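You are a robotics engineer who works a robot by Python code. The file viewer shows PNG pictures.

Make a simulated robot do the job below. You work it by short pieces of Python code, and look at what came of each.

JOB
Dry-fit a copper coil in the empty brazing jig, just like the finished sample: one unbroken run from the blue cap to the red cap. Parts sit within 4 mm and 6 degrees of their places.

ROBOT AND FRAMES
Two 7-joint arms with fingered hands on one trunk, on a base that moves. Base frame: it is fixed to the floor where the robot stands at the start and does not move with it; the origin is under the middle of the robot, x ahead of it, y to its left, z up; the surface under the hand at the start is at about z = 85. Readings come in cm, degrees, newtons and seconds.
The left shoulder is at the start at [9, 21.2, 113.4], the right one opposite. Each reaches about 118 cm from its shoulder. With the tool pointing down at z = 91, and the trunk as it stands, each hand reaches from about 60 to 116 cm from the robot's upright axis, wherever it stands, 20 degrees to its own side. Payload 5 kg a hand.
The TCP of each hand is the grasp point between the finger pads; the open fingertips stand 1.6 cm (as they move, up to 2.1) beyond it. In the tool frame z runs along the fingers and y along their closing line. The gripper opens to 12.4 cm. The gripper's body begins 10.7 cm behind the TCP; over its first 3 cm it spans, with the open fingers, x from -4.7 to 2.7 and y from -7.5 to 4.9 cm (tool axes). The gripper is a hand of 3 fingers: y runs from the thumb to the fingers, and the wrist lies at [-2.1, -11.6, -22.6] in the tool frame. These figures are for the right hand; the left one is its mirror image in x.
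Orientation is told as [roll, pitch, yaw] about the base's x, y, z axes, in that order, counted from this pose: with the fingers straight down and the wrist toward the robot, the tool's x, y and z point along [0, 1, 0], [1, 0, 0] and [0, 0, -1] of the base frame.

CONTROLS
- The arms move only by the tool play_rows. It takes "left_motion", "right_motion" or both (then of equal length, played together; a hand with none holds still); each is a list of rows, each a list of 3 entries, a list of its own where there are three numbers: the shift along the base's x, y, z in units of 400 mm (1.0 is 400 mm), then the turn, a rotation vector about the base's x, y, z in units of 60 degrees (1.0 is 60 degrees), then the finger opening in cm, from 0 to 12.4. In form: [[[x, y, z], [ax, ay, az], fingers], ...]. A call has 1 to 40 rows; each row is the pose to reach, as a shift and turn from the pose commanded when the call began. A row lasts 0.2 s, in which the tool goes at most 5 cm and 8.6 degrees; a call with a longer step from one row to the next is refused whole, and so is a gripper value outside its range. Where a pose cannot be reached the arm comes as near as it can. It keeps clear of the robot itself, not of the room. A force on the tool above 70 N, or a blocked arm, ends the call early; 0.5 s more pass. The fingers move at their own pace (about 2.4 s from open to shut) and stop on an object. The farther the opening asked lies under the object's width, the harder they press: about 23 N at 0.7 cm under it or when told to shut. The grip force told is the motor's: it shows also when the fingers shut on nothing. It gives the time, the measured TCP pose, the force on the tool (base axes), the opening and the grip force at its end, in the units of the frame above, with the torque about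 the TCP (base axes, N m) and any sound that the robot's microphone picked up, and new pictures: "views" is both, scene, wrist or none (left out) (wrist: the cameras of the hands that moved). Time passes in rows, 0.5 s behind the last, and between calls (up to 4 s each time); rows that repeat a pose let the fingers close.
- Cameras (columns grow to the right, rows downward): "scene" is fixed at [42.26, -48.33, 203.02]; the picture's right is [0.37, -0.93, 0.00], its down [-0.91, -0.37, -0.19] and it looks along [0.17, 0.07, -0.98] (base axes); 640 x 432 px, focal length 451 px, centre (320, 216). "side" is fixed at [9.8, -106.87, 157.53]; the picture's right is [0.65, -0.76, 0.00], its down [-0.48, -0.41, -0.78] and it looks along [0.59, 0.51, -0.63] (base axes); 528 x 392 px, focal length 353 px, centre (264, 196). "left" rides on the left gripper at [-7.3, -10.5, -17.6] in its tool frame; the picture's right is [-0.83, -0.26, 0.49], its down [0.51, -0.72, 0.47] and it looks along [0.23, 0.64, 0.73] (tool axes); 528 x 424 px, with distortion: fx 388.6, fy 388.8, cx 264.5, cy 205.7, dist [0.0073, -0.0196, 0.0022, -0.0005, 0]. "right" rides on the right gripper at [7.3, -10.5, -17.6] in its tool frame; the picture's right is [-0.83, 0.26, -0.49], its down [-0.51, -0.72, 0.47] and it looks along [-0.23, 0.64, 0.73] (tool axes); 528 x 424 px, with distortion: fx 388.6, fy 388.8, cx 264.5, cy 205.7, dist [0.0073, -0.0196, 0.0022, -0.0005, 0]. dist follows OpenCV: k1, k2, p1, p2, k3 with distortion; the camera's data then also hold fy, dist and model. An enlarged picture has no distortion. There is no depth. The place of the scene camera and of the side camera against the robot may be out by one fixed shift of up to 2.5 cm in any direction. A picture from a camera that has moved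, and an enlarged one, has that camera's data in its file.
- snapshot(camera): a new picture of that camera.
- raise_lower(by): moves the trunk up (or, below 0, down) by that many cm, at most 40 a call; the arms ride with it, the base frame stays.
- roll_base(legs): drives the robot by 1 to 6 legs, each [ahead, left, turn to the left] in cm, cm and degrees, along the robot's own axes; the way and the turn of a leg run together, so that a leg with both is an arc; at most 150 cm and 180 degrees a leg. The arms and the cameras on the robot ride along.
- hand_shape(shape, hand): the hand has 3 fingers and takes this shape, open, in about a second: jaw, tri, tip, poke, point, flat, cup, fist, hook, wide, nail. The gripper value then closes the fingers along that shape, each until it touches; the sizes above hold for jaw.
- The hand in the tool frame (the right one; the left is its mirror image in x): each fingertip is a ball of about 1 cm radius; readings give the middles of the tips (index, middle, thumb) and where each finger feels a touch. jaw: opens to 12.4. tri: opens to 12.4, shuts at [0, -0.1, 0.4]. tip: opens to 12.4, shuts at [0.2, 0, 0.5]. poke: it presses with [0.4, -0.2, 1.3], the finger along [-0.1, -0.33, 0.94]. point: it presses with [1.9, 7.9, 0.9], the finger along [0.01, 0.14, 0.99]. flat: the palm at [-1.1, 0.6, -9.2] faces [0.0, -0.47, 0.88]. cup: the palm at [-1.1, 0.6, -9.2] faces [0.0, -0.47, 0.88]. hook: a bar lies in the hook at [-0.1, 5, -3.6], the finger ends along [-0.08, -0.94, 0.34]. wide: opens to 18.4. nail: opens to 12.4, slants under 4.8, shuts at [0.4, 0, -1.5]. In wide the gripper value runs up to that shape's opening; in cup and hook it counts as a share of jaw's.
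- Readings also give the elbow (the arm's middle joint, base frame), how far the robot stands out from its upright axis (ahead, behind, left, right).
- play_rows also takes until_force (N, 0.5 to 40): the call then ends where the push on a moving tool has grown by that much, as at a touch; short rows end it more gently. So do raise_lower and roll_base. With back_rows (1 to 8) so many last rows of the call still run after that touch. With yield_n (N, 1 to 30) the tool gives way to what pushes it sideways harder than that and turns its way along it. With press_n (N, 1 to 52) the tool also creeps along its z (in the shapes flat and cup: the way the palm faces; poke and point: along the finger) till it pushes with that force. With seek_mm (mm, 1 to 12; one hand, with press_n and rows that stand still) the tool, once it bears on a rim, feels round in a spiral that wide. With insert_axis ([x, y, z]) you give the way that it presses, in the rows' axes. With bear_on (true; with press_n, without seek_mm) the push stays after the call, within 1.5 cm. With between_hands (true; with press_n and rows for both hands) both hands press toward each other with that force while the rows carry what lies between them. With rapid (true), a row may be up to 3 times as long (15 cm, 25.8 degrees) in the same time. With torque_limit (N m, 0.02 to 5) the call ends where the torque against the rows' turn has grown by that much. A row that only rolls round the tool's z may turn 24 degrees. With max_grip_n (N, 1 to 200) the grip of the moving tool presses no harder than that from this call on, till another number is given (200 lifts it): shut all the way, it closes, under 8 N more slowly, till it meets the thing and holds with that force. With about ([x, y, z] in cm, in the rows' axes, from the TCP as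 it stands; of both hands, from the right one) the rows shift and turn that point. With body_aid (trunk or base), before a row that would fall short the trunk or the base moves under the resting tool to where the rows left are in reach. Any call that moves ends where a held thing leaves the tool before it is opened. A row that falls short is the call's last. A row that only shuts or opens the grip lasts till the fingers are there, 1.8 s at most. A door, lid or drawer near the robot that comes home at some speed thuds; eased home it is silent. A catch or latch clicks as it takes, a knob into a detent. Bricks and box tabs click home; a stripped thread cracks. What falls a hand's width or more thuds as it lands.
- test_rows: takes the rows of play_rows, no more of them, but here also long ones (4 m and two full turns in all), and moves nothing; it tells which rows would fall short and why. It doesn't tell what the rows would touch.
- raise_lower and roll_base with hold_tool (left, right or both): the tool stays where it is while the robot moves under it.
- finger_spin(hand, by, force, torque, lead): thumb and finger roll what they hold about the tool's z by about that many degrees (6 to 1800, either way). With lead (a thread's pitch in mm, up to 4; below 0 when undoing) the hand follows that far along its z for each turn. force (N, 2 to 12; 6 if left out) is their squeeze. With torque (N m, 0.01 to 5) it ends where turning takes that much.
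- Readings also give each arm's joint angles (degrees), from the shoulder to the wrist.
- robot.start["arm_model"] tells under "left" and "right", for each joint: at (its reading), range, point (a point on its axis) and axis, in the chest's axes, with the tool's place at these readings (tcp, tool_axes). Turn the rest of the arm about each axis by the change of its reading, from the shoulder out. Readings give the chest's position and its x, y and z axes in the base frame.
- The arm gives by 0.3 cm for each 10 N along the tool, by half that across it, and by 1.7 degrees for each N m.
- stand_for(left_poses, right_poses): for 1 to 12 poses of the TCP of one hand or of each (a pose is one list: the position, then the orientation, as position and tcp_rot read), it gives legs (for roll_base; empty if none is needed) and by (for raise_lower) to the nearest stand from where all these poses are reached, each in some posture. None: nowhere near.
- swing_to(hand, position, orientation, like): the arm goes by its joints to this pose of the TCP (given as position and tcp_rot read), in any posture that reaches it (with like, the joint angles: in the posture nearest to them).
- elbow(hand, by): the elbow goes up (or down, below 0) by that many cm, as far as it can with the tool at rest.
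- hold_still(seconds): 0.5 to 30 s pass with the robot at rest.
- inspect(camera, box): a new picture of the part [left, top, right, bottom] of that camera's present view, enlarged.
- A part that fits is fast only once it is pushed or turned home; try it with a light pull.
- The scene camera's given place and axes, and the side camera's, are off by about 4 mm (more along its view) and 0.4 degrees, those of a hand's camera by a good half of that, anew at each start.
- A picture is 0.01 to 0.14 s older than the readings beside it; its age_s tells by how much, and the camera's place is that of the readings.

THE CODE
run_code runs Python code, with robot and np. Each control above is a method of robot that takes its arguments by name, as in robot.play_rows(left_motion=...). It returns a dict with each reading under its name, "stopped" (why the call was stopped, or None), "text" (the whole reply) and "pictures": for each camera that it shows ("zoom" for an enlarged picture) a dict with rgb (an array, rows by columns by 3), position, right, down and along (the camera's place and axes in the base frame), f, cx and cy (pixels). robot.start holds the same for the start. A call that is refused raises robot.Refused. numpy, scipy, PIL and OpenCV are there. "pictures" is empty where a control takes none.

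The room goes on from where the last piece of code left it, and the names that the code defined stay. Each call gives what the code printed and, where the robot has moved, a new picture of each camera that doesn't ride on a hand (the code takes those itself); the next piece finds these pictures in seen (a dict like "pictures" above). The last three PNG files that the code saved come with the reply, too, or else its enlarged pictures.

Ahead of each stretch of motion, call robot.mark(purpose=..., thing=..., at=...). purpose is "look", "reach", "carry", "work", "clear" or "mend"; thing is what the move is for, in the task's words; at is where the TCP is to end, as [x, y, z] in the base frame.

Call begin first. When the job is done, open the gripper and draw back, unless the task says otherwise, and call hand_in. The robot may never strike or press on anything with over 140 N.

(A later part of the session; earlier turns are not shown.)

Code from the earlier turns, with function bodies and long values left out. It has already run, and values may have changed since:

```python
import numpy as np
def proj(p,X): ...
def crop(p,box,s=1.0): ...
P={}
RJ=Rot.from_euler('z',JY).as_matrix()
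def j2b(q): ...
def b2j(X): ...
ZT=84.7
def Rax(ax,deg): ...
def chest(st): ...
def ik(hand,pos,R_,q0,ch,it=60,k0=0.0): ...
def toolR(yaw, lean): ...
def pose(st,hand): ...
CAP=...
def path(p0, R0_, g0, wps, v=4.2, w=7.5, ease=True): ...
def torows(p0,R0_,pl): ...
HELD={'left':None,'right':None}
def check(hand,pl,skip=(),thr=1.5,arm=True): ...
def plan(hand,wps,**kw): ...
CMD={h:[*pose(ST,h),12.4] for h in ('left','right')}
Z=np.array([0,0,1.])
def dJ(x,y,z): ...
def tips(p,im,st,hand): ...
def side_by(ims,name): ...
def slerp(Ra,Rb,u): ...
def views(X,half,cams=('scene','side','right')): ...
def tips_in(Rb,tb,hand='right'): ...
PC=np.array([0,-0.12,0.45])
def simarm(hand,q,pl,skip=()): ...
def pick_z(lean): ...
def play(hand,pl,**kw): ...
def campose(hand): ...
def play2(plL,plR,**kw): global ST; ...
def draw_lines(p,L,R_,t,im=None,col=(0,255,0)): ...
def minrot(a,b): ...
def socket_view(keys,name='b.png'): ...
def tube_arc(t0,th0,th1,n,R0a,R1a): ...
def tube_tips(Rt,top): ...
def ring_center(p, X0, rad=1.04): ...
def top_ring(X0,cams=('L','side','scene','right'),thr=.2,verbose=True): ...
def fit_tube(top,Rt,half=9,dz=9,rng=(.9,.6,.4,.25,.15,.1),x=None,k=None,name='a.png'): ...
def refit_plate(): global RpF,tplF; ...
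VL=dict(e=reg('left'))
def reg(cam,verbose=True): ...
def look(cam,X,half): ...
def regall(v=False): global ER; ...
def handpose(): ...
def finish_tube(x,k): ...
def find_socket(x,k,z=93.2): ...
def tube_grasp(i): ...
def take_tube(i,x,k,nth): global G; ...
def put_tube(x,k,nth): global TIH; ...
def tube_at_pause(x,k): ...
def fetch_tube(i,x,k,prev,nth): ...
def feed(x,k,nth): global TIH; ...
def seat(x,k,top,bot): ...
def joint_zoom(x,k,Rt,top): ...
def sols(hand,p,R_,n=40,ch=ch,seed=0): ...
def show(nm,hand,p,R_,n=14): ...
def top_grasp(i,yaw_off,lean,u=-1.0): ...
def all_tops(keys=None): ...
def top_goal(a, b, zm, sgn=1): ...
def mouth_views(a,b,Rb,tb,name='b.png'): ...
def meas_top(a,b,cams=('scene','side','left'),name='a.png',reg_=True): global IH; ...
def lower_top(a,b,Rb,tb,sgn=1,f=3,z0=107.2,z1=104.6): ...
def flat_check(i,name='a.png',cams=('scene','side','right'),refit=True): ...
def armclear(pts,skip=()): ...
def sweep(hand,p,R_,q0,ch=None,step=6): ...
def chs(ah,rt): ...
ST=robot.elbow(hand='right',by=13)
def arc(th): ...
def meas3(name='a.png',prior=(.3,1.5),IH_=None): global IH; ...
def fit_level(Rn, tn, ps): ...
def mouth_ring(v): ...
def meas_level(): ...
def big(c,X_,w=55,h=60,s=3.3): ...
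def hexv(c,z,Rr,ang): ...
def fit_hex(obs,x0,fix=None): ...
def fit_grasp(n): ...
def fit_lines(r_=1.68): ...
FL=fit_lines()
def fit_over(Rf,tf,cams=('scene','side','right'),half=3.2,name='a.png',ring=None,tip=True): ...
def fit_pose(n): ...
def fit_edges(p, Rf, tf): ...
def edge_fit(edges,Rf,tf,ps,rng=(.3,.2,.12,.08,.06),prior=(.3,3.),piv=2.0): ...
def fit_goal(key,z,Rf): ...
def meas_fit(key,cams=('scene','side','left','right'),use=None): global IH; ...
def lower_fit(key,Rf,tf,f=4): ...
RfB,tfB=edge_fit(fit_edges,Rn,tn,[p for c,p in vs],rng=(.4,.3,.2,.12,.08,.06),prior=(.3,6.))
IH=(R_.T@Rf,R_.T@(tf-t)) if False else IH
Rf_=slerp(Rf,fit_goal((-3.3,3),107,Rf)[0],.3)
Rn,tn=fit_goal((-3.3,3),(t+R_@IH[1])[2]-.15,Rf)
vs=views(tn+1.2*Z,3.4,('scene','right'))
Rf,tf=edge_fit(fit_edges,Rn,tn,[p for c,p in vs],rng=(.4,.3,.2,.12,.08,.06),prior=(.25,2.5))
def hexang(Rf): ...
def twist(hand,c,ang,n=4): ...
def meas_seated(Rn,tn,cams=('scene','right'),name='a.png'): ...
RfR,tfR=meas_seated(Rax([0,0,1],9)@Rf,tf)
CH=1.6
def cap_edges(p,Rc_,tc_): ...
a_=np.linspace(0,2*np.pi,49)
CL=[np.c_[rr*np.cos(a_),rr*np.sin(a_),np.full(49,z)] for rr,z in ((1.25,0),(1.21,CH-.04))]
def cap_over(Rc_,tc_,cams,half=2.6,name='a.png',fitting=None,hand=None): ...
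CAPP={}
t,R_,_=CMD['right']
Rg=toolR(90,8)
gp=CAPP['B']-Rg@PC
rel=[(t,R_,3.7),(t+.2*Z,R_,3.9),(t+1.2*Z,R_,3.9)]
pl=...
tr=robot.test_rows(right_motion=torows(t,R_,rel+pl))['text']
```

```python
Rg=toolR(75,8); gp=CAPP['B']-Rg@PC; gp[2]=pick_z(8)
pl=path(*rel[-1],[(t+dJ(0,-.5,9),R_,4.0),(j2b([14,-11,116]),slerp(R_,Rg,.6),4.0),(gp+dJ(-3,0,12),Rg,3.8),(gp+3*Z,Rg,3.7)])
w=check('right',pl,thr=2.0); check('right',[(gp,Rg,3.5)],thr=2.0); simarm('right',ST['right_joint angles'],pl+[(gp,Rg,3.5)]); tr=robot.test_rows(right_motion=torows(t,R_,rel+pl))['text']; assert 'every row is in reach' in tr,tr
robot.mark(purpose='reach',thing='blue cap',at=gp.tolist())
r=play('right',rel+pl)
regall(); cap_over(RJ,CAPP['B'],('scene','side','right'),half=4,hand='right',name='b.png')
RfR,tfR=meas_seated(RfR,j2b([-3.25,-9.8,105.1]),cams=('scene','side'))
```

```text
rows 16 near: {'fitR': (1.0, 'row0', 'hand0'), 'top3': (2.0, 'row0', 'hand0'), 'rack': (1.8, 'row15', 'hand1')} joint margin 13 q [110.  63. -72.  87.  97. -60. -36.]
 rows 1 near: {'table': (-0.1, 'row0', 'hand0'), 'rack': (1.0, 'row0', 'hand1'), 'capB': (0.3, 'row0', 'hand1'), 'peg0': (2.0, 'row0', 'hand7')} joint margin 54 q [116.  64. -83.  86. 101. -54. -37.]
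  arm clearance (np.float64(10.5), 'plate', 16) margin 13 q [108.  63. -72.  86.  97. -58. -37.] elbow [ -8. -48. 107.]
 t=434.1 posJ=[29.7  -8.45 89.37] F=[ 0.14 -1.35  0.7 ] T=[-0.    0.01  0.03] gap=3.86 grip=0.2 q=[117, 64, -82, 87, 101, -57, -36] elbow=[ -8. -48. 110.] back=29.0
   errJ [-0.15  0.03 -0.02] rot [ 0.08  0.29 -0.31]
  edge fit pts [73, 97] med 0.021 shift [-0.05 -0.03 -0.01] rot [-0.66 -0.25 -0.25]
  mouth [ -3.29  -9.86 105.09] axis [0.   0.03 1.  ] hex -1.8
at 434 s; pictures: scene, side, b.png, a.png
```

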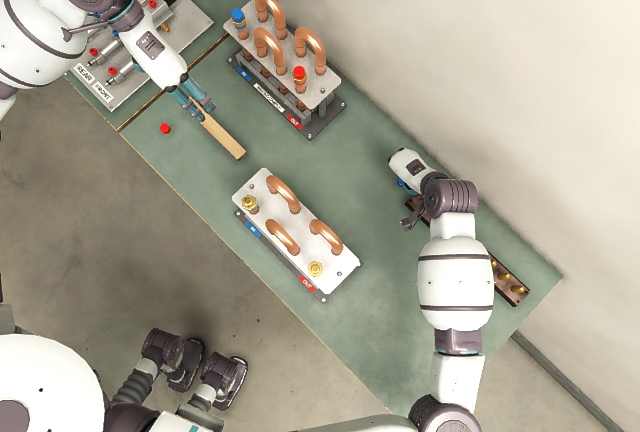

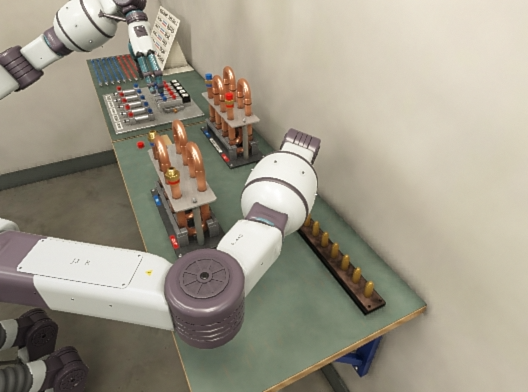

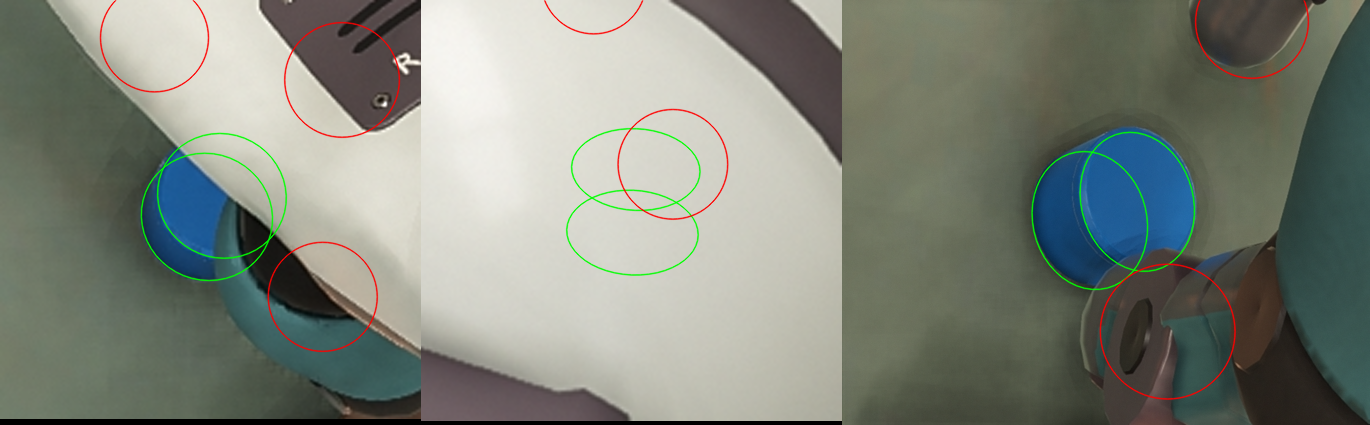

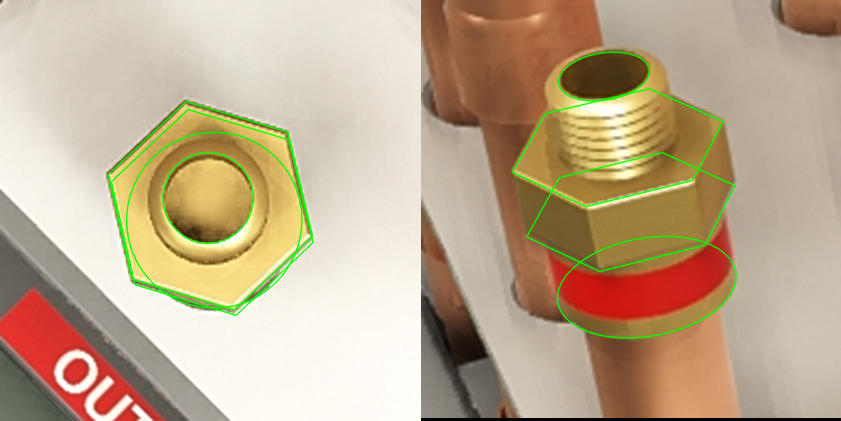

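```python
t,R_=handpose(); e=.5*(t-CMD['right'][0])+.5*(pose(ST,'right')[0]-CMD['right'][0]); print('err',e@RJ); CMD['right'][0]=CMD['right'][0]+e*.8
r=play('right',[(gp+dz*Z,Rg,3.6) for dz in (1.8,.8,.3,.05,-.1,-.2)],until_force=2)
tc=CMD['right'][0]; print('stop at',(tc-gp)[2],tips_in(RJ,CAPP['B']))
gp2=tc+(.06*Z if r['stopped'] else 0)
G=1.6; r=play('right',[(gp2,Rg,G)]*3,max_grip_n=5); print(tips_in(RJ,CAPP['B']))
assert 1.9<r['right_finger_gap']<2.9 and r['right_grip_force']>2.5
t,R_=campose('right'); IH=(R_.T@RJ,R_.T@(CAPP['B']-t)); CAP.pop('capB'); HELD['right']=np.array([[*(IH[0]@[0,0,.8]+IH[1]),1.3]])
robot.mark(purpose='carry',thing='blue cap onto the blue fitting',at=j2b([-3.4,10,109.2]).tolist())
r=play('right',[(gp2+dz*Z+dJ(dx,0,0),Rg,G) for dz,dx in ((.3,0),(1.0,0),(2.1,-.2),(3.0,-.5),(3.4,-.7))])
ER=np.zeros(6); t,R_=campose('right'); Rn,tn=R_@IH[0],t+R_@IH[1]; cap_over(Rn,tn,('scene','right'),half=3,hand='right')
```

```text
err [-0.14  0.12 -0.09]
 t=436.1 posJ=[29.92 -8.58 86.64] F=[0.11 0.26 0.7 ] T=[ 0.04  0.01 -0.01] gap=3.55 grip=0.0 q=[115, 64, -81, 86, 100, -55, -37] elbow=[ -7. -48. 110.] back=29.0
   ['right_touch: [[0.53, 3.0, 1.61], -, -]', "stopped in row 5 (right hand): the force on the tool changed by as much as was asked; the commanded pose now lies on the row's line, as far along as the tool got"]
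   errJ [ 0.07 -0.1   0.45] rot [ 0.15  0.17 -0.21]
stop at 0.24626424514868006 [array([0.78, 2.69, 1.17]), array([-0.68, -2.75,  1.23])]
 t=437.9 posJ=[29.82 -8.6  86.79] F=[-0.05  0.63 -0.1 ] T=[0.01 0.   0.  ] gap=1.91 grip=4.9 q=[115, 64, -81, 86, 100, -55, -37] elbow=[ -7. -48. 110.] back=29.0
   ['right_touch: [[0.25, 1.21, 0.51], -, [-0.05, -1.25, 0.31]]']
   errJ [-0.03 -0.12  0.09] rot [ 0.15  0.17 -0.21]
[array([0.25, 1.74, 1.31]), array([-0.65, -2.15,  1.47])]
 t=439.3 posJ=[29.2  -8.67 90.26] F=[0.5  1.63 0.3 ] T=[-0.01 -0.04  0.  ] gap=1.91 grip=5.4 q=[117, 64, -80, 88, 100, -58, -35] elbow=[ -8. -49. 110.] back=29.0
   ['right_touch: [[0.08, 1.15, 0.36], -, [0.02, -1.31, 0.28]]']
   errJ [ 0.04 -0.19  0.16] rot [ 0.05  0.19 -0.21]
at 439 s; pictures: scene, side, a.png
```

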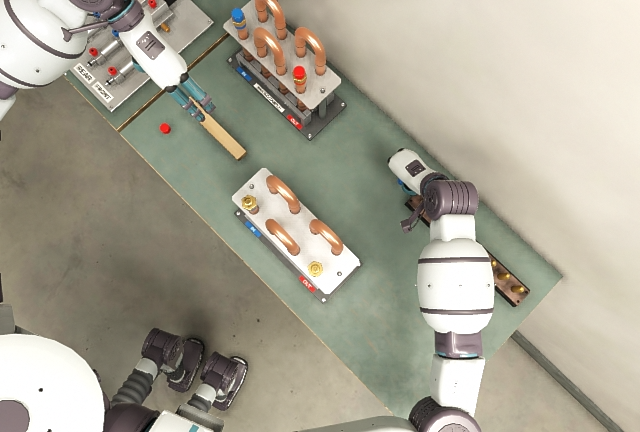

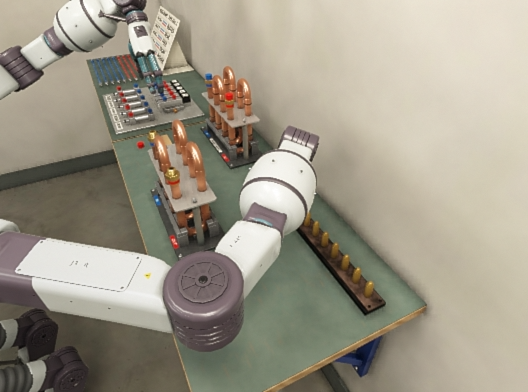

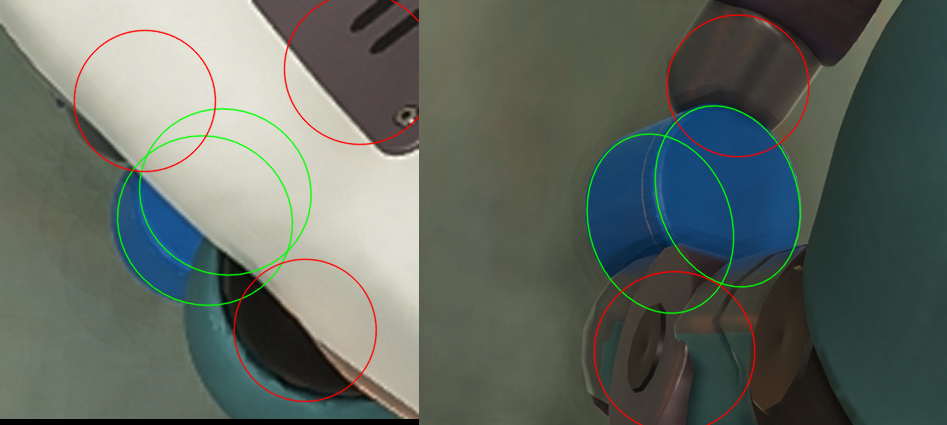

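```python
Rc_,tc_=edge_fit(cap_edges,Rn,tn,[look('right',tn+.8*Z,2.6)],prior=(.08,.5),piv=1.3); IH=(R_.T@Rc_,R_.T@(tc_-t))
stubB=tfB+4.05*RfB[:,2]; tc,Rc,_=CMD['right']
Rh=Rax([0,0,1],8)@minrot(Rc_[:,2],Z)@Rc; ph=stubB+.8*Z-Rh@IH[1]; print(b2j(ph),Rh[:,1]@RJ,Rh[:,2]@RJ)
pl=plan('right',[(j2b([22,-3,106]),slerp(Rc,Rh,.3),G),(j2b([9,7,118]),slerp(Rc,Rh,.8),G),(ph+dJ(1.5,0,6.5),Rh,G),(ph+3*Z,Rh,G)],v=3.4)+[(ph+1.5*Z,Rh,G),(ph+.45*Z,Rh,G),(ph,Rh,G)]
w=check('right',pl,thr=2.0); simarm('right',ST['right_joint angles'],pl); tr=robot.test_rows(right_motion=torows(tc,Rc,pl))['text']; assert 'every row is in reach' in tr,tr
assert all(v[0]>1.2 for n,v in w.items() if n!='fitB')
r=play('right',pl)
regall(); t,R_=handpose(); Rn,tn=R_@IH[0],t+R_@IH[1]; print(b2j(tn),b2j(stubB))
cap_over(Rn,tn,('scene','side','left','right'),half=3,fitting=(RfB,tfB))
```

```text
edge fit pts [44] med 0.008 shift [-0.06 -0.02  0.07] rot [ 0.28  0.15 -0.  ]
[ -3.33  10.18 111.61] [ 0.12  0.99 -0.  ] [ 0.14 -0.02 -0.99]
 rows 21 near: {'fitB': (0.1, 'row20', 'held')} joint margin 19 q [130.  55. -66. 125.  94. -77.  11.]
  arm clearance (np.float64(11.4), 'fitR', 20) margin 19 q [130.  55. -66. 125.  94. -77.  11.] elbow [ -4. -42. 117.]
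 t=444.0 posJ=[ -3.31   9.83 111.79] F=[ 0.26 -0.11  0.8 ] T=[ 0.02 -0.02  0.01] gap=1.79 grip=4.1 q=[137, 56, -75, 125, 97, -72, 10] elbow=[ -5. -44. 120.] back=29.0
   ['right_touch: [[0.08, 1.05, 0.35], -, [-0.02, -1.33, 0.34]]']
   errJ [ 0.02 -0.34  0.18] rot [ 0.04  0.4  -0.31]
[ -3.33   9.76 109.94] [ -3.35   9.97 109.18]
at 444 s; pictures: scene, side, a.png
```

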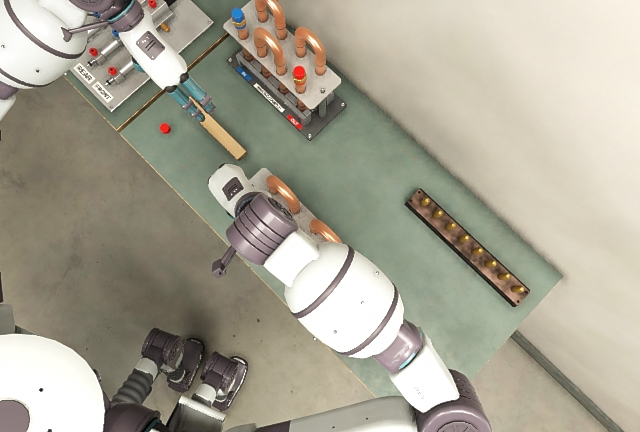

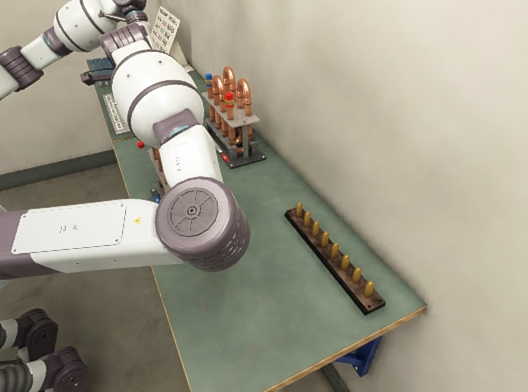

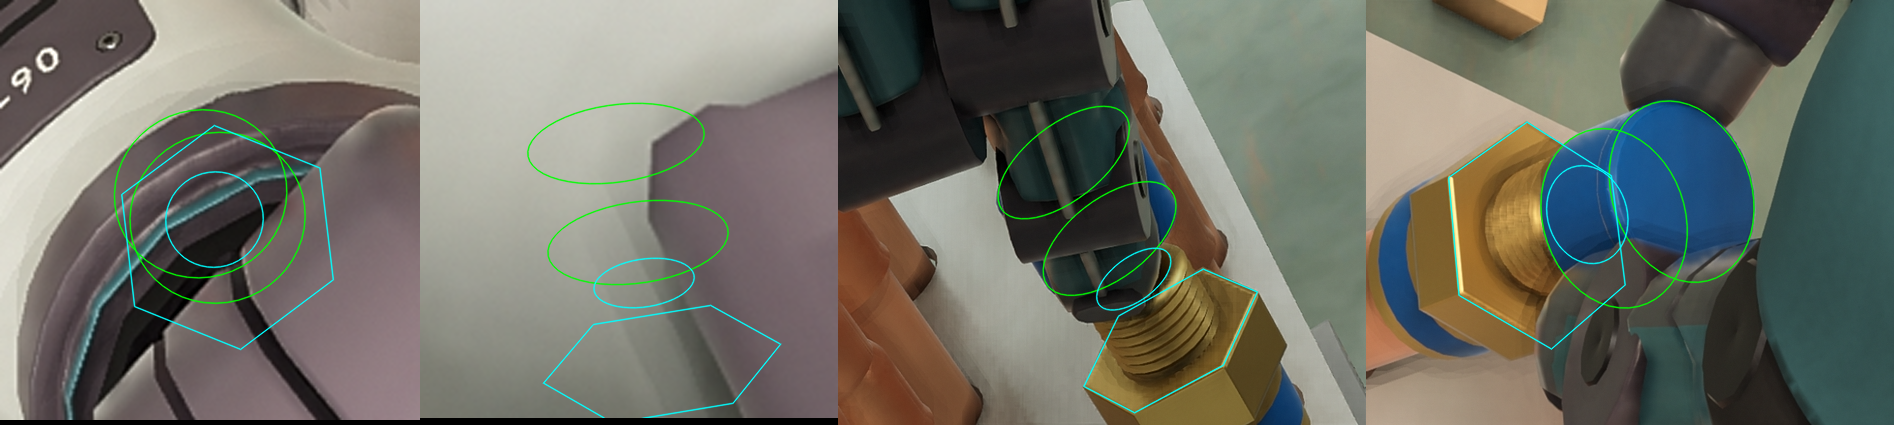

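```python
robot.mark(purpose='work',thing='push the blue cap onto the blue fitting',at=j2b([-3.3,10,109.5]).tolist())
tc,Rc,_=CMD['right']; d=(stubB-tn)*[1,1,0]; d2=(tfB+2.72*RfB[:,2]-tn)*[1,1,0]
pl=[(tc+d*.6-.12*Z,Rc,G),(tc+d-.35*Z,Rc,G)]; pl+=path(*pl[-1],[(tc+d2+(107.4-tn[2])*Z,Rc,G)],v=.24,ease=False)
r=play('right',pl,until_force=4)
regall(); t,R_=handpose(); Rn,tn=R_@IH[0],t+R_@IH[1]; print(b2j(tn),b2j(stubB))
cap_over(Rn,tn,('left','right'),half=3,fitting=(RfB,tfB))
```

```text
t=446.8 posJ=[ -3.52  10.17 109.71] F=[-0.3  -0.56  0.4 ] T=[-0.    0.01  0.03] gap=1.7 grip=4.1 q=[136, 57, -76, 126, 95, -70, 11] elbow=[ -5. -44. 120.] back=29.1
   ['right_touch: [[0.13, 1.08, 0.44], -, [0.03, -1.26, 0.36]]', "stopped in row 12 (right hand): the force on the tool changed by as much as was asked; the commanded pose now lies on the row's line, as far along as the tool got"]
   errJ [-0.18 -0.25  0.64] rot [ 0.05  0.5  -0.31]
[ -3.46  10.09 108.03] [ -3.35   9.97 109.18]
at 447 s; pictures: scene, side, a.png
```

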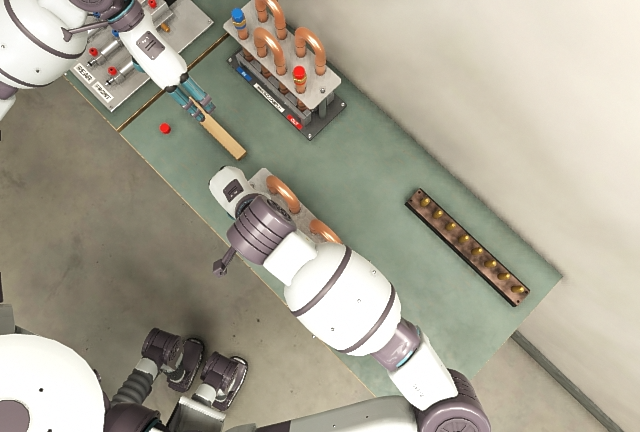

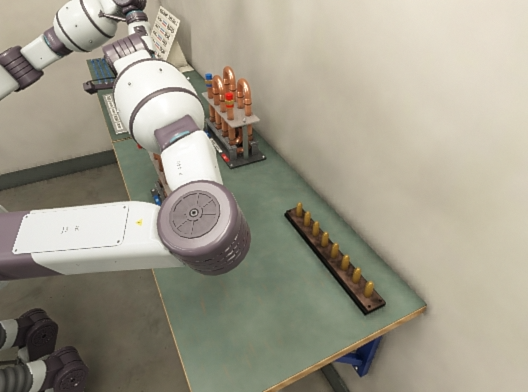

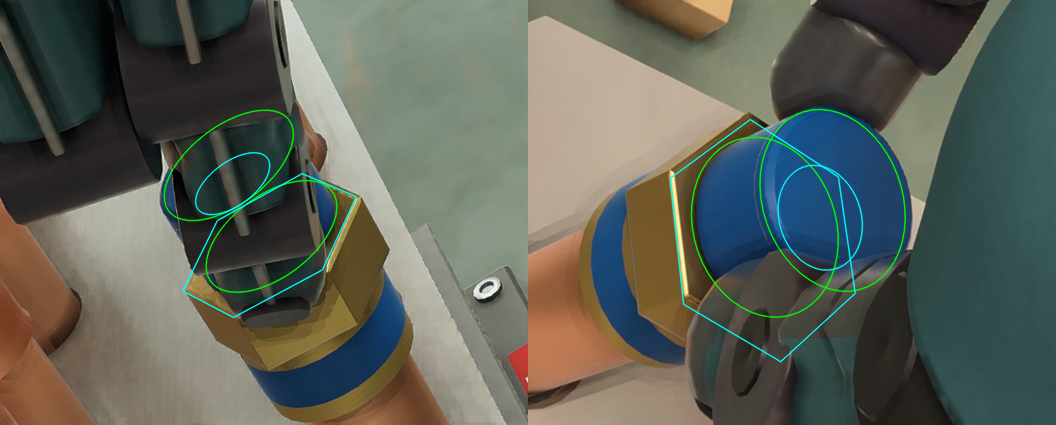

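```python
def cap_rel(Rf,tf,cam='right'):
    # cap against fitting in one hand camera: both fitted in the same picture
    p=look(cam,tf+3*Z,3); R1,t1=edge_fit(fit_edges2,Rf,tf,[p],rng=(.25,.15,.1,.06),prior=(.15,.3)); R2,t2=edge_fit(cap_edges,R1,t1+2.75*R1[:,2],[p],rng=(.25,.15,.1,.06),prior=(.15,.3),piv=.8)
    im=p['rgb'].copy(); draw_lines(p,CL,R2,t2,im,(0,255,0)); draw_lines(p,FL[:3],R1,t1,im,(0,255,255)); print(' cap in fitting',R1.T@(t2-t1)); return im
def fit_edges2(p,Rf,tf):
    V,T=fit_edges(p,Rf,tf); c=Rf.T@(np.array(p['position'])-tf); k=(V[:,2]<2.7)|((V[:,2]<3)&(V[:,:2]@c[:2]>0)); return V[k],T[k]
im1=cap_rel(RfB,tfB)
tc,Rc,_=CMD['right']; G=1.0
r=play('right',[(tc,Rc,G)]*2,max_grip_n=11)
r=play('right',[(tc-dz*Z,Rc,G) for dz in (.12,.24,.36,.48,.6)],until_force=9); print(r['text'][-300:])
im2=cap_rel(RfB,tfB); side_by([im1,im2],'a.png')
```

```text
edge fit pts [59] med 0.017 shift [-0.13 -0.    0.39] rot [ 0.82 -2.27 -0.06]
  edge fit pts [45] med 0.005 shift [ 0.06  0.09 -0.07] rot [-0.03 -0.01 -0.  ]
 cap in fitting [0.11 0.01 2.68]
 t=447.6 posJ=[ -3.52  10.17 109.68] F=[0.02 0.98 0.4 ] T=[ 0.04 -0.02 -0.02] gap=1.67 grip=10.6 q=[136, 57, -76, 126, 95, -70, 11] elbow=[ -5. -44. 120.] back=29.1
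   ['right_touch: [[0.1, 1.1, 0.42], -, [-0.06, -1.36, 0.26]]']
   errJ [-0.18 -0.24 -0.03] rot [ 0.05  0.5  -0.31]
 t=448.9 posJ=[ -3.38  10.25 109.42] F=[0.25 0.43 8.4 ] T=[ 0.02  0.04 -0.02] gap=1.72 grip=10.8 q=[136, 57, -76, 126, 95, -70, 11] elbow=[ -5. -43. 119.] back=29.1
   ['right_touch: [[0.11, 1.13, 0.56], -, [-0.04, -1.18, 0.22]]']
   errJ [-0.04 -0.16  0.31] rot [ 0.34  0.36 -0.31]
e tool's z of: [150.0, -190.0]
trunk travel left (down, up): [-32.0, 24.4]
robot x, y, heading: [-4.06, -17.81, 0.0]
stands out: [86.7, 29.1, 56.0, 67.5]
chest position: [3.02, -17.75, 114.11]
chest axes: [[0.8289, -0.0012, -0.5594], [0.0014, 1.0, -0.0001], [0.5594, -0.0007, 0.8289]]
stops so far: 2
  edge fit pts [54] med 0.012 shift [-0.11  0.04  0.45] rot [ 0.74 -1.76  0.03]
  edge fit pts [44] med 0.007 shift [ 0.17  0.2  -0.29] rot [ 0.   -0.04 -0.  ]
 cap in fitting [ 0.25 -0.02  2.44]
at 449 s; pictures: scene, side, a.png
```

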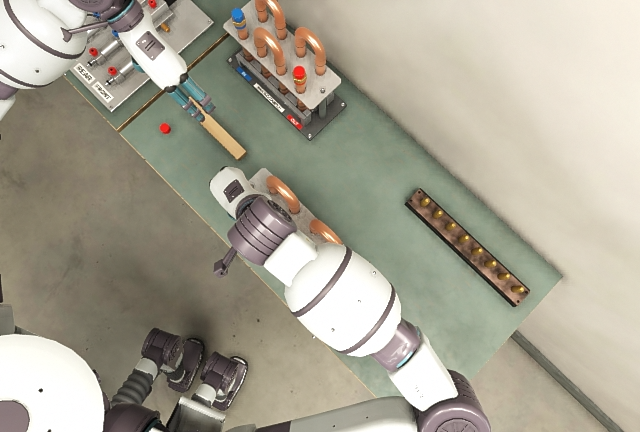

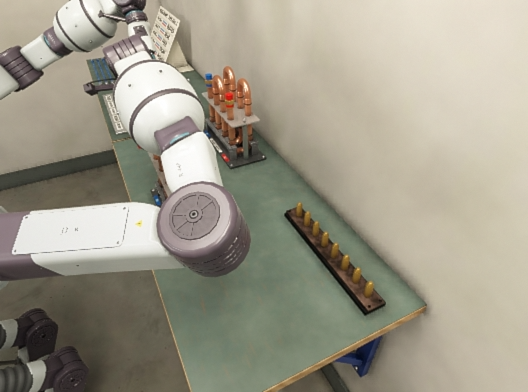

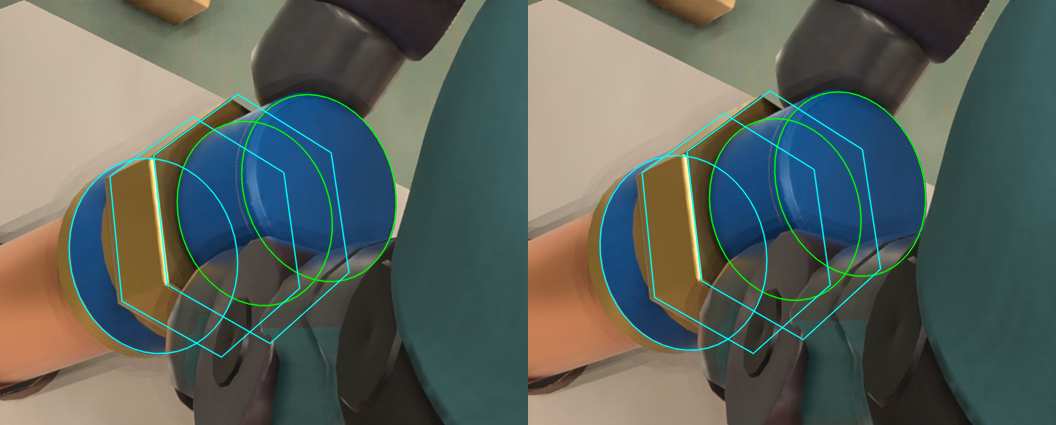

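```python
HELD['right']=None; tc,Rc,_=CMD['right']
off=dJ(-.1,-.2,0); tgt=tfB+2.12*RfB[:,2]-Rc@PC-off
robot.mark(purpose='work',thing='turn the blue fitting like the sample',at=tgt.tolist())
pl=[(tc+.3*Z,Rc,3.2),(tc+.2*Z,Rc,4.0),((tc+tgt)/2,Rc,4.1),(tgt+.2*Z,Rc,4.1),(tgt,Rc,4.1)]
check('right',pl,thr=1.5,skip=('fitB',))
r=play('right',pl,until_force=5) if False else play('right',pl[:2])
r=play('right',pl[2:],until_force=4); assert not r['stopped']; print(tips_in(RfB,tfB))
G=2.0; r=play('right',[(tgt,Rc,G)]*2,max_grip_n=7); print(tips_in(RfB,tfB))
r=play('right',twist('right',tfB,7.5,3),until_force=6)
regall(); vs=views(tfB+1.2*Z,3.4,('left','right')); R1,t1=edge_fit(fit_edges2,Rax([0,0,1],6)@RfB,tfB,[p for c,p in vs],rng=(.25,.2,.12,.08,.06),prior=(.15,2.)); print(b2j(t1),R1[:,2]@RJ,hexang(R1)); fit_over(R1,t1,('left','right'),tip=False)
```

```text
rows 5 near: {'T-3.3_0': (0.9, 'row4', 'hand1')} joint margin 17 q [132.  57. -74. 127.  92. -70.  11.]
 t=450.6 posJ=[ -3.32  10.28 109.2 ] F=[0.59 0.9  0.2 ] T=[ 0.   -0.01 -0.03] gap=3.93 grip=0.1 q=[136, 57, -76, 126, 95, -70, 11] elbow=[ -5. -44. 120.] back=29.0
   errJ [ 0.03 -0.13 -0.11] rot [ 0.12  0.29 -0.21]
 t=451.6 posJ=[ -3.3   10.11 107.57] F=[-0.23  0.55 -0.4 ] T=[-0.01  0.02  0.05] gap=3.98 grip=0.2 q=[134, 57, -77, 127, 93, -69, 11] elbow=[ -5. -44. 119.] back=29.0
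   errJ [-0.01 -0.23 -0.13] rot [ 0.12  0.29 -0.21]
[array([2.69, 1.54, 1.85]), array([-2.63, -1.6 ,  2.22])]
 t=453.1 posJ=[ -3.29  10.11 107.58] F=[ 0.29 -0.42 -0.3 ] T=[ 0.01 -0.04 -0.03] gap=3.04 grip=7.5 q=[134, 57, -77, 127, 93, -69, 11] elbow=[ -5. -44. 119.] back=29.0
   ['right_touch: [[0.0, 1.64, 0.59], -, [-0.03, -1.85, 0.34]]']
   errJ [ 0.   -0.24 -0.12] rot [ 0.12  0.29 -0.21]
[array([2.06, 1.26, 1.91]), array([-2.16, -1.39,  2.29])]
 t=454.1 posJ=[ -3.28  10.29 107.6 ] F=[-0.37 -0.16  0.1 ] T=[ 0.01 -0.02 -0.01] gap=3.04 grip=7.1 q=[132, 57, -76, 125, 98, -68, 1] elbow=[ -5. -44. 118.] back=29.0
   ['right_touch: [[-0.01, 1.61, 0.56], -, [-0.03, -1.82, 0.31]]']
   errJ [ 0.03 -0.03 -0.1 ] rot [ 0.08  0.3  -0.01]
  edge fit pts [41, 63] med 0.010 shift [0.06 0.03 0.03] rot [-1.27  0.55  1.44]
[ -3.3   10.05 105.16] [ 0.01 -0.    1.  ] 0.4444327750720731
at 454 s; pictures: scene, side, a.png
```

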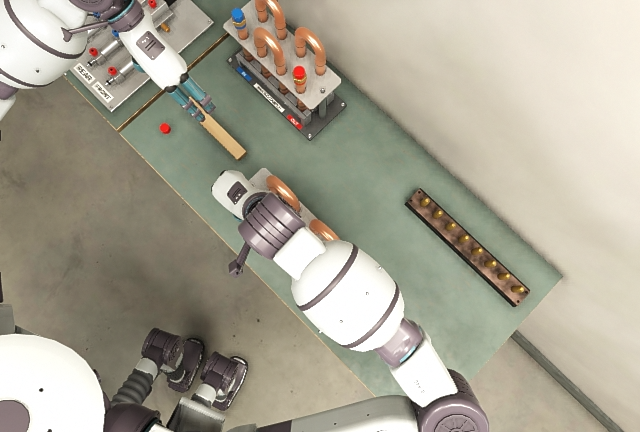

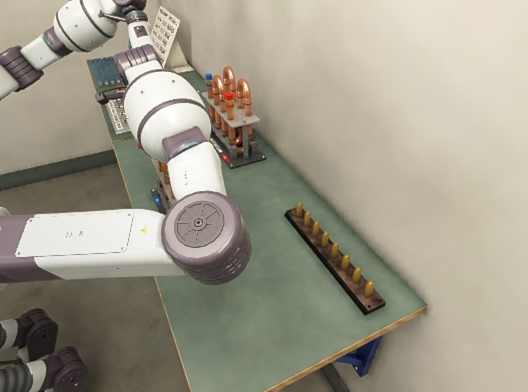

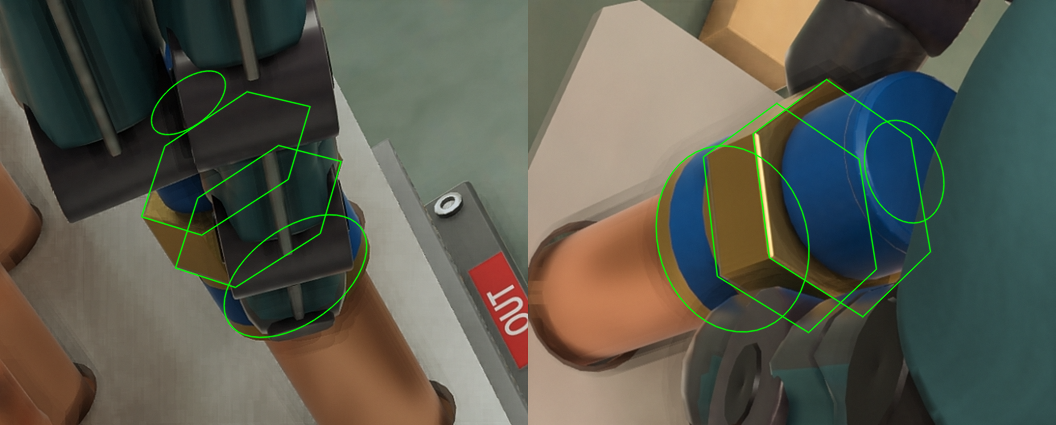

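```python
t,R_,_=CMD['right']; CAP['fitB']=((-3.3,10,106.5),(-3.3,10,108.3),1.7)
rel=[(t,R_,3.8),(t+.2*Z,R_,4.1),(t+1.2*Z,R_,4.1)]
plR=rel+path(*rel[-1],[(t+dJ(0,0,10),R_,4.2),(j2b([6,-16,118]),toolR(85,12),6),(j2b([13,-36,110]),toolR(80,18),8)])
check('right',plR[2:],thr=2.0); simarm('right',ST['right_joint angles'],plR)
tl,Rl=pose(ST,'left'); t2,R2=campose('left'); CMD['left']=[(tl+t2)/2,slerp(Rl,R2,.5),12.4]
RgL=toolR(-88,-4); gpL=CAPP['R']-RgL@PC; gpL[2]=ZT+1.45
plL=plan('left',[(gpL+dJ(1,-2,12),RgL,6),(gpL+3*Z,RgL,3.8)],v=2.2)
check('left',plL+[(gpL,RgL,3.6)],thr=2.5); q1=simarm('left',ST['left_joint angles'],plL); print(len(plR),len(plL))
print(robot.test_rows(right_motion=torows(t,R_,plR))['text']); print(robot.test_rows(left_motion=torows(*CMD['left'][:2],plL))['text'])
p_=j2b([-3.3,-9.8,109.5]); q,err,m,pts=ik('left',p_,RgL,q1,chest(ST),40,.02); print(np.round(q),err,armclear(pts),b2j(pts[3]))
```

```text
 rows 17 near: {'T-3.3_0': (1.6, 'row0', 'hand1'), 'fitB': (0.0, 'row0', 'hand1'), 'top3': (1.9, 'row0', 'hand1')} joint margin 19 q [121.  98. -64. 105. 114. -76. -53.]
  arm clearance (np.float64(9.9), 'top2', 0) margin 19 q [120.  98. -63. 105. 114. -76. -53.] elbow [-30. -65. 115.]
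 rows 15 near: {'capR': (0.3, 'row14', 'hand1'), 'table': (-0.1, 'row14', 'hand0')} joint margin 18 q [105.  52. -67.  91. 113. -84. -76.]
  arm clearance (np.float64(17.4), 'table', 13) margin 18 q [107.  52. -67.  91. 114. -86. -74.] elbow [-48.  64. 105.]
19 14
every row is in reach
right fingertips at the last pose, as now bent (base frame): [[53.8, -75.4, 109.4], [51.6, -77.0, 117.0], [51.2, -79.6, 109.6]]
every row is in reach
left fingertips at the last pose, as now bent (base frame): [[65.5, -0.8, 88.9], [67.7, -1.9, 89.0], [71.4, 12.2, 89.2]]
[128.   7. -70. 100. 104. -73. -17.] 1.483894408331692e-05 (10.5, 'fitB') [-19.49  40.14 117.12]
at 454 s; pictures: scene, side
```

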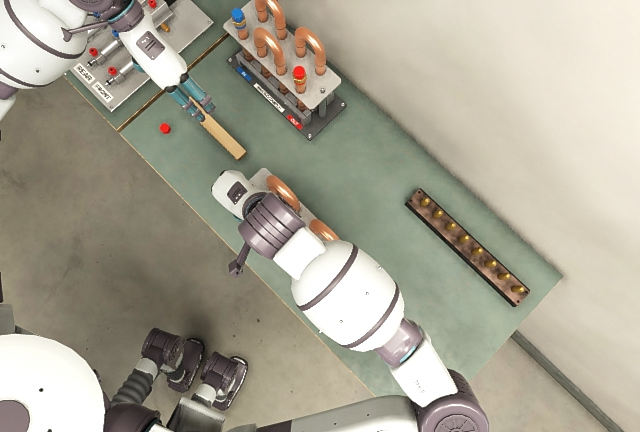

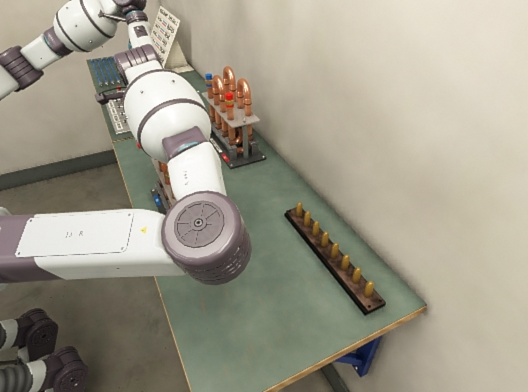

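```python
robot.mark(purpose='reach',thing='red cap',at=gpL.tolist())
ST=robot.hand_shape(shape='tip',hand='left')
plL=plan('left',[(gpL+dJ(1,-2,12),RgL,5.5),(gpL+3*Z,RgL,3.7)],v=1.7)
r=play2(plL,plR)
regall(); cap_over(RJ,CAPP['R'],('scene','side','left'),half=4,hand='left',name='b.png')
RfB,tfB=R1,t1
def ends_check():
    global RfB,tfB,RfR,tfR
    ims=[]
    for n,Rf,tf in (('B',RfB,tfB),('R',RfR,tfR)):
        ps=[p for c,p in views(tf+2*Z,3.4,('scene','side'))]
        R1,t1=edge_fit(fit_edges2 if CAPON[n] else fit_edges,Rf,tf,ps,rng=(.25,.15,.1,.06),prior=(.2,2.)); print(n,'fitting',b2j(t1),R1[:,2]@RJ,'hex %.1f'%hexang(R1))
        if CAPON[n]: R2,t2=edge_fit(cap_edges,R1,t1+2.72*R1[:,2],ps,rng=(.25,.15,.1,.06),prior=(.2,2.),piv=.8); print(n,'cap',b2j(t2),R2[:,2]@RJ)
        if n=='B': RfB,tfB=R1,t1
        else: RfR,tfR=R1,t1
        for p in ps:
            uv=proj(p,t1+2*Z)[0]; ppc=p['f']/((tf-p['position'])@p['along']); p=crop(p,[*(uv-3.2*ppc),*(uv+3.2*ppc)],420/(6.4*ppc)); im=p['rgb'].copy(); draw_lines(p,FL[:3],R1,t1,im,(0,255,255))
            if CAPON[n]: draw_lines(p,CL,R2,t2,im,(0,255,0))
            ims.append(im)
    side_by(ims,'a.png')
CAPON={'B':True,'R':False}; ends_check()
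```

```text
t=459.4 posJ=[-4.63 46.27 89.32] F=[ 0.42  0.29 -0.5 ] T=[-0.03  0.02 -0.01] gap=3.59 grip=0.0 q=[107, 52, -66, 91, 114, -86, -74] elbow=[-48.  64. 105.] back=29.1
   errJ [-0.16  0.02 -0.11]
 t=459.4 posJ=[ 13.24 -36.07 109.93] F=[ 0.38 -0.38  0.1 ] T=[-0.03 -0.01  0.01] gap=7.72 grip=0.1 q=[129, 97, -70, 104, 113, -77, -53] elbow=[-30. -65. 113.] back=29.1
   errJ [ 0.24 -0.07 -0.07]
  edge fit pts [42, 51] med 0.021 shift [-0.05 -0.11  0.26] rot [ 1.74 -3.56 -0.43]
B fitting [ -3.22  10.01 105.43] [-0.05 -0.03  1.  ] hex 0.1
  edge fit pts [42, 56] med 0.016 shift [ 0.09  0.17 -0.07] rot [-2.04  1.62 -0.09]
B cap [ -3.31  10.06 108.07] [-0.03  0.    1.  ]
  edge fit pts [71, 100] med 0.021 shift [ 0.    0.01 -0.  ] rot [-0.12  0.06 -0.03]
R fitting [ -3.29  -9.85 105.08] [0.   0.03 1.  ] hex -1.8
at 459 s; pictures: scene, side, b.png, a.png
```

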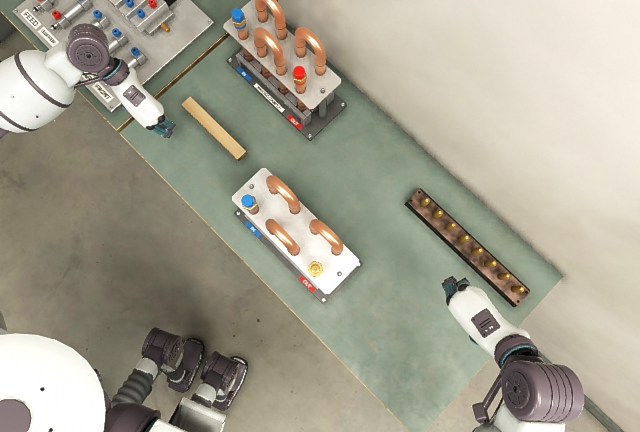

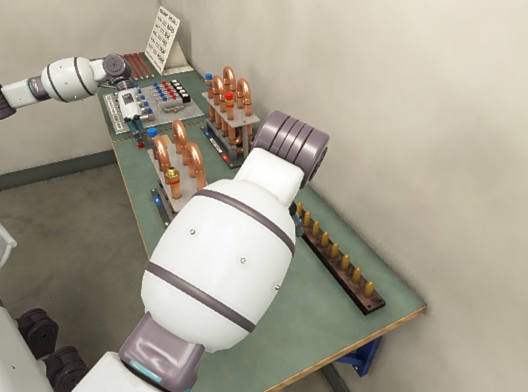

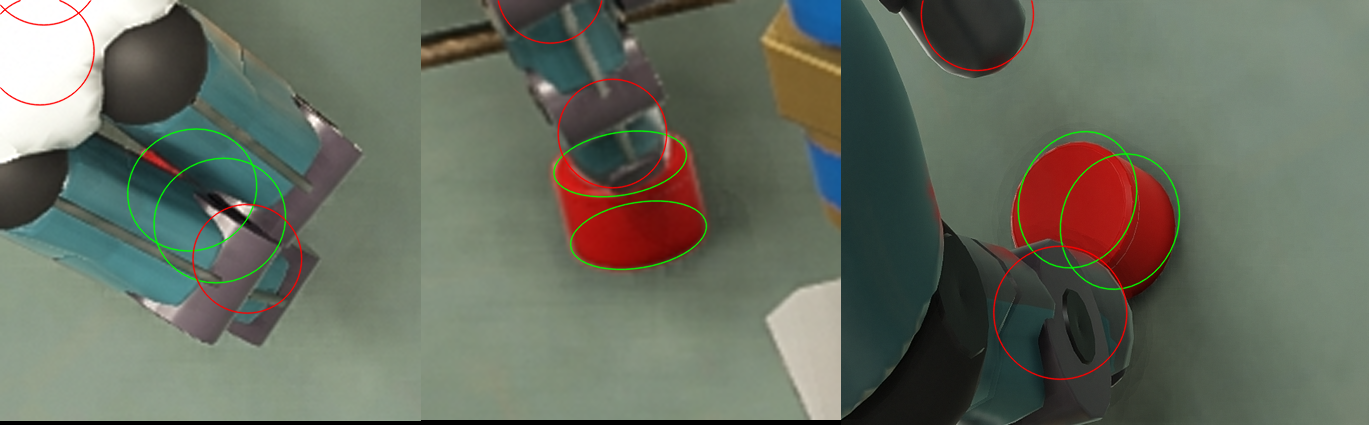

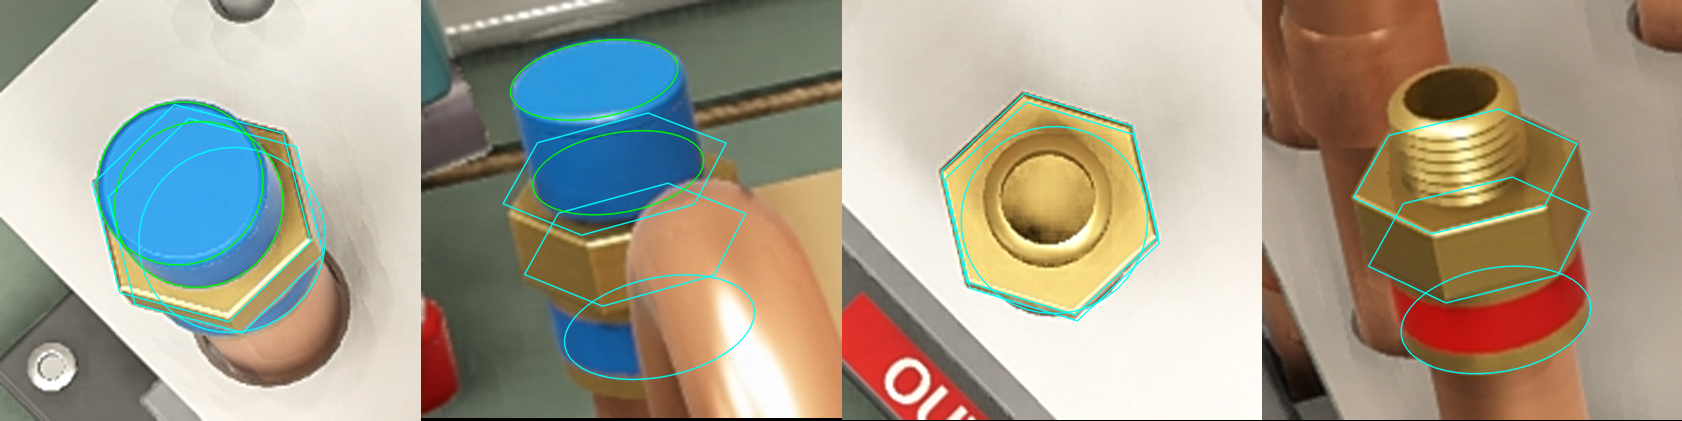

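```python
RfB,tfB=fit_goal((-3.3,0),105.14,RfB)[0],j2b([-3.3,10.05,105.14])
CMD['left'][0]=CMD['left'][0]+dJ(-.13,-.08,-.05)
r=play('left',[(gpL+dz*Z,RgL,3.6) for dz in (1.8,.9,.45,.2,.05,-.1,-.25)],until_force=2)
tc=CMD['left'][0]; print('stop at',(tc-gpL)[2],tips_in(RJ,CAPP['R'],'left'))
G=1.3; r=play('left',[(tc,RgL,G)]*3,max_grip_n=5); print(tips_in(RJ,CAPP['R'],'left'))
assert 1.6<r['left_finger_gap']<2.9 and r['left_grip_force']>2.5
t,R_=campose('left'); IHL=(R_.T@RJ,R_.T@(CAPP['R']-t)); CAP.pop('capR'); HELD['left']=np.array([[*(IHL[0]@[0,0,.8]+IHL[1]),1.3]])
robot.mark(purpose='carry',thing='red cap onto the red fitting',at=j2b([-3.3,-9.8,109.5]).tolist())
r=play('left',[(tc+dz*Z+dJ(0,dy,0),RgL,G) for dz,dy in ((.3,0),(1.0,0),(2.1,-.2),(3.0,-.5),(3.4,-.7))])
VL['e']=np.zeros(6); t,R_=campose('left'); Rn,tn=R_@IHL[0],t+R_@IHL[1]; cap_over(Rn,tn,('side','left'),half=3,hand='left')
```

```text
t=461.5 posJ=[-4.27 46.39 86.65] F=[-0.03 -0.45 -0.6 ] T=[-0.05 -0.02 -0.02] gap=3.66 grip=0.1 q=[106, 52, -67, 90, 113, -85, -76] elbow=[-48.  64. 104.] back=29.1
   ["stopped in row 6 (left hand): the force on the tool changed by as much as was asked; the commanded pose now lies on the row's line, as far along as the tool got"]
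   errJ [0.2  0.14 0.47] rot [ 0.01 -0.2  -0.21]
stop at 0.22071277794435673 [array([ 0.23, -2.78,  1.16]), array([0.11, 2.87, 1.28])]
 t=462.6 posJ=[-4.26 46.41 86.65] F=[0.28 0.12 0.5 ] T=[-0.02 -0.03 -0.01] gap=2.34 grip=5.4 q=[106, 52, -67, 90, 113, -85, -76] elbow=[-48.  64. 104.] back=29.1
   ['left_touch: [[-0.3, 1.44, 0.61], -, [-0.06, -1.2, 0.31]]']
   errJ [0.21 0.15 0.  ] rot [ 0.01 -0.2  -0.21]
[array([ 0.14, -2.09,  1.19]), array([0.1 , 2.05, 1.46])]
 t=463.9 posJ=[-4.41 45.61 89.86] F=[0.62 0.59 0.  ] T=[0.01 0.   0.  ] gap=2.07 grip=5.1 q=[107, 51, -66, 92, 114, -86, -73] elbow=[-48.  64. 105.] back=29.1
   ['left_touch: [[-0.19, 1.22, 0.53], -, [-0.01, -1.01, 0.32]]']
   errJ [ 0.06  0.05 -0.19] rot [ 0.11 -0.2  -0.21]
at 464 s; pictures: scene, side, a.png
```

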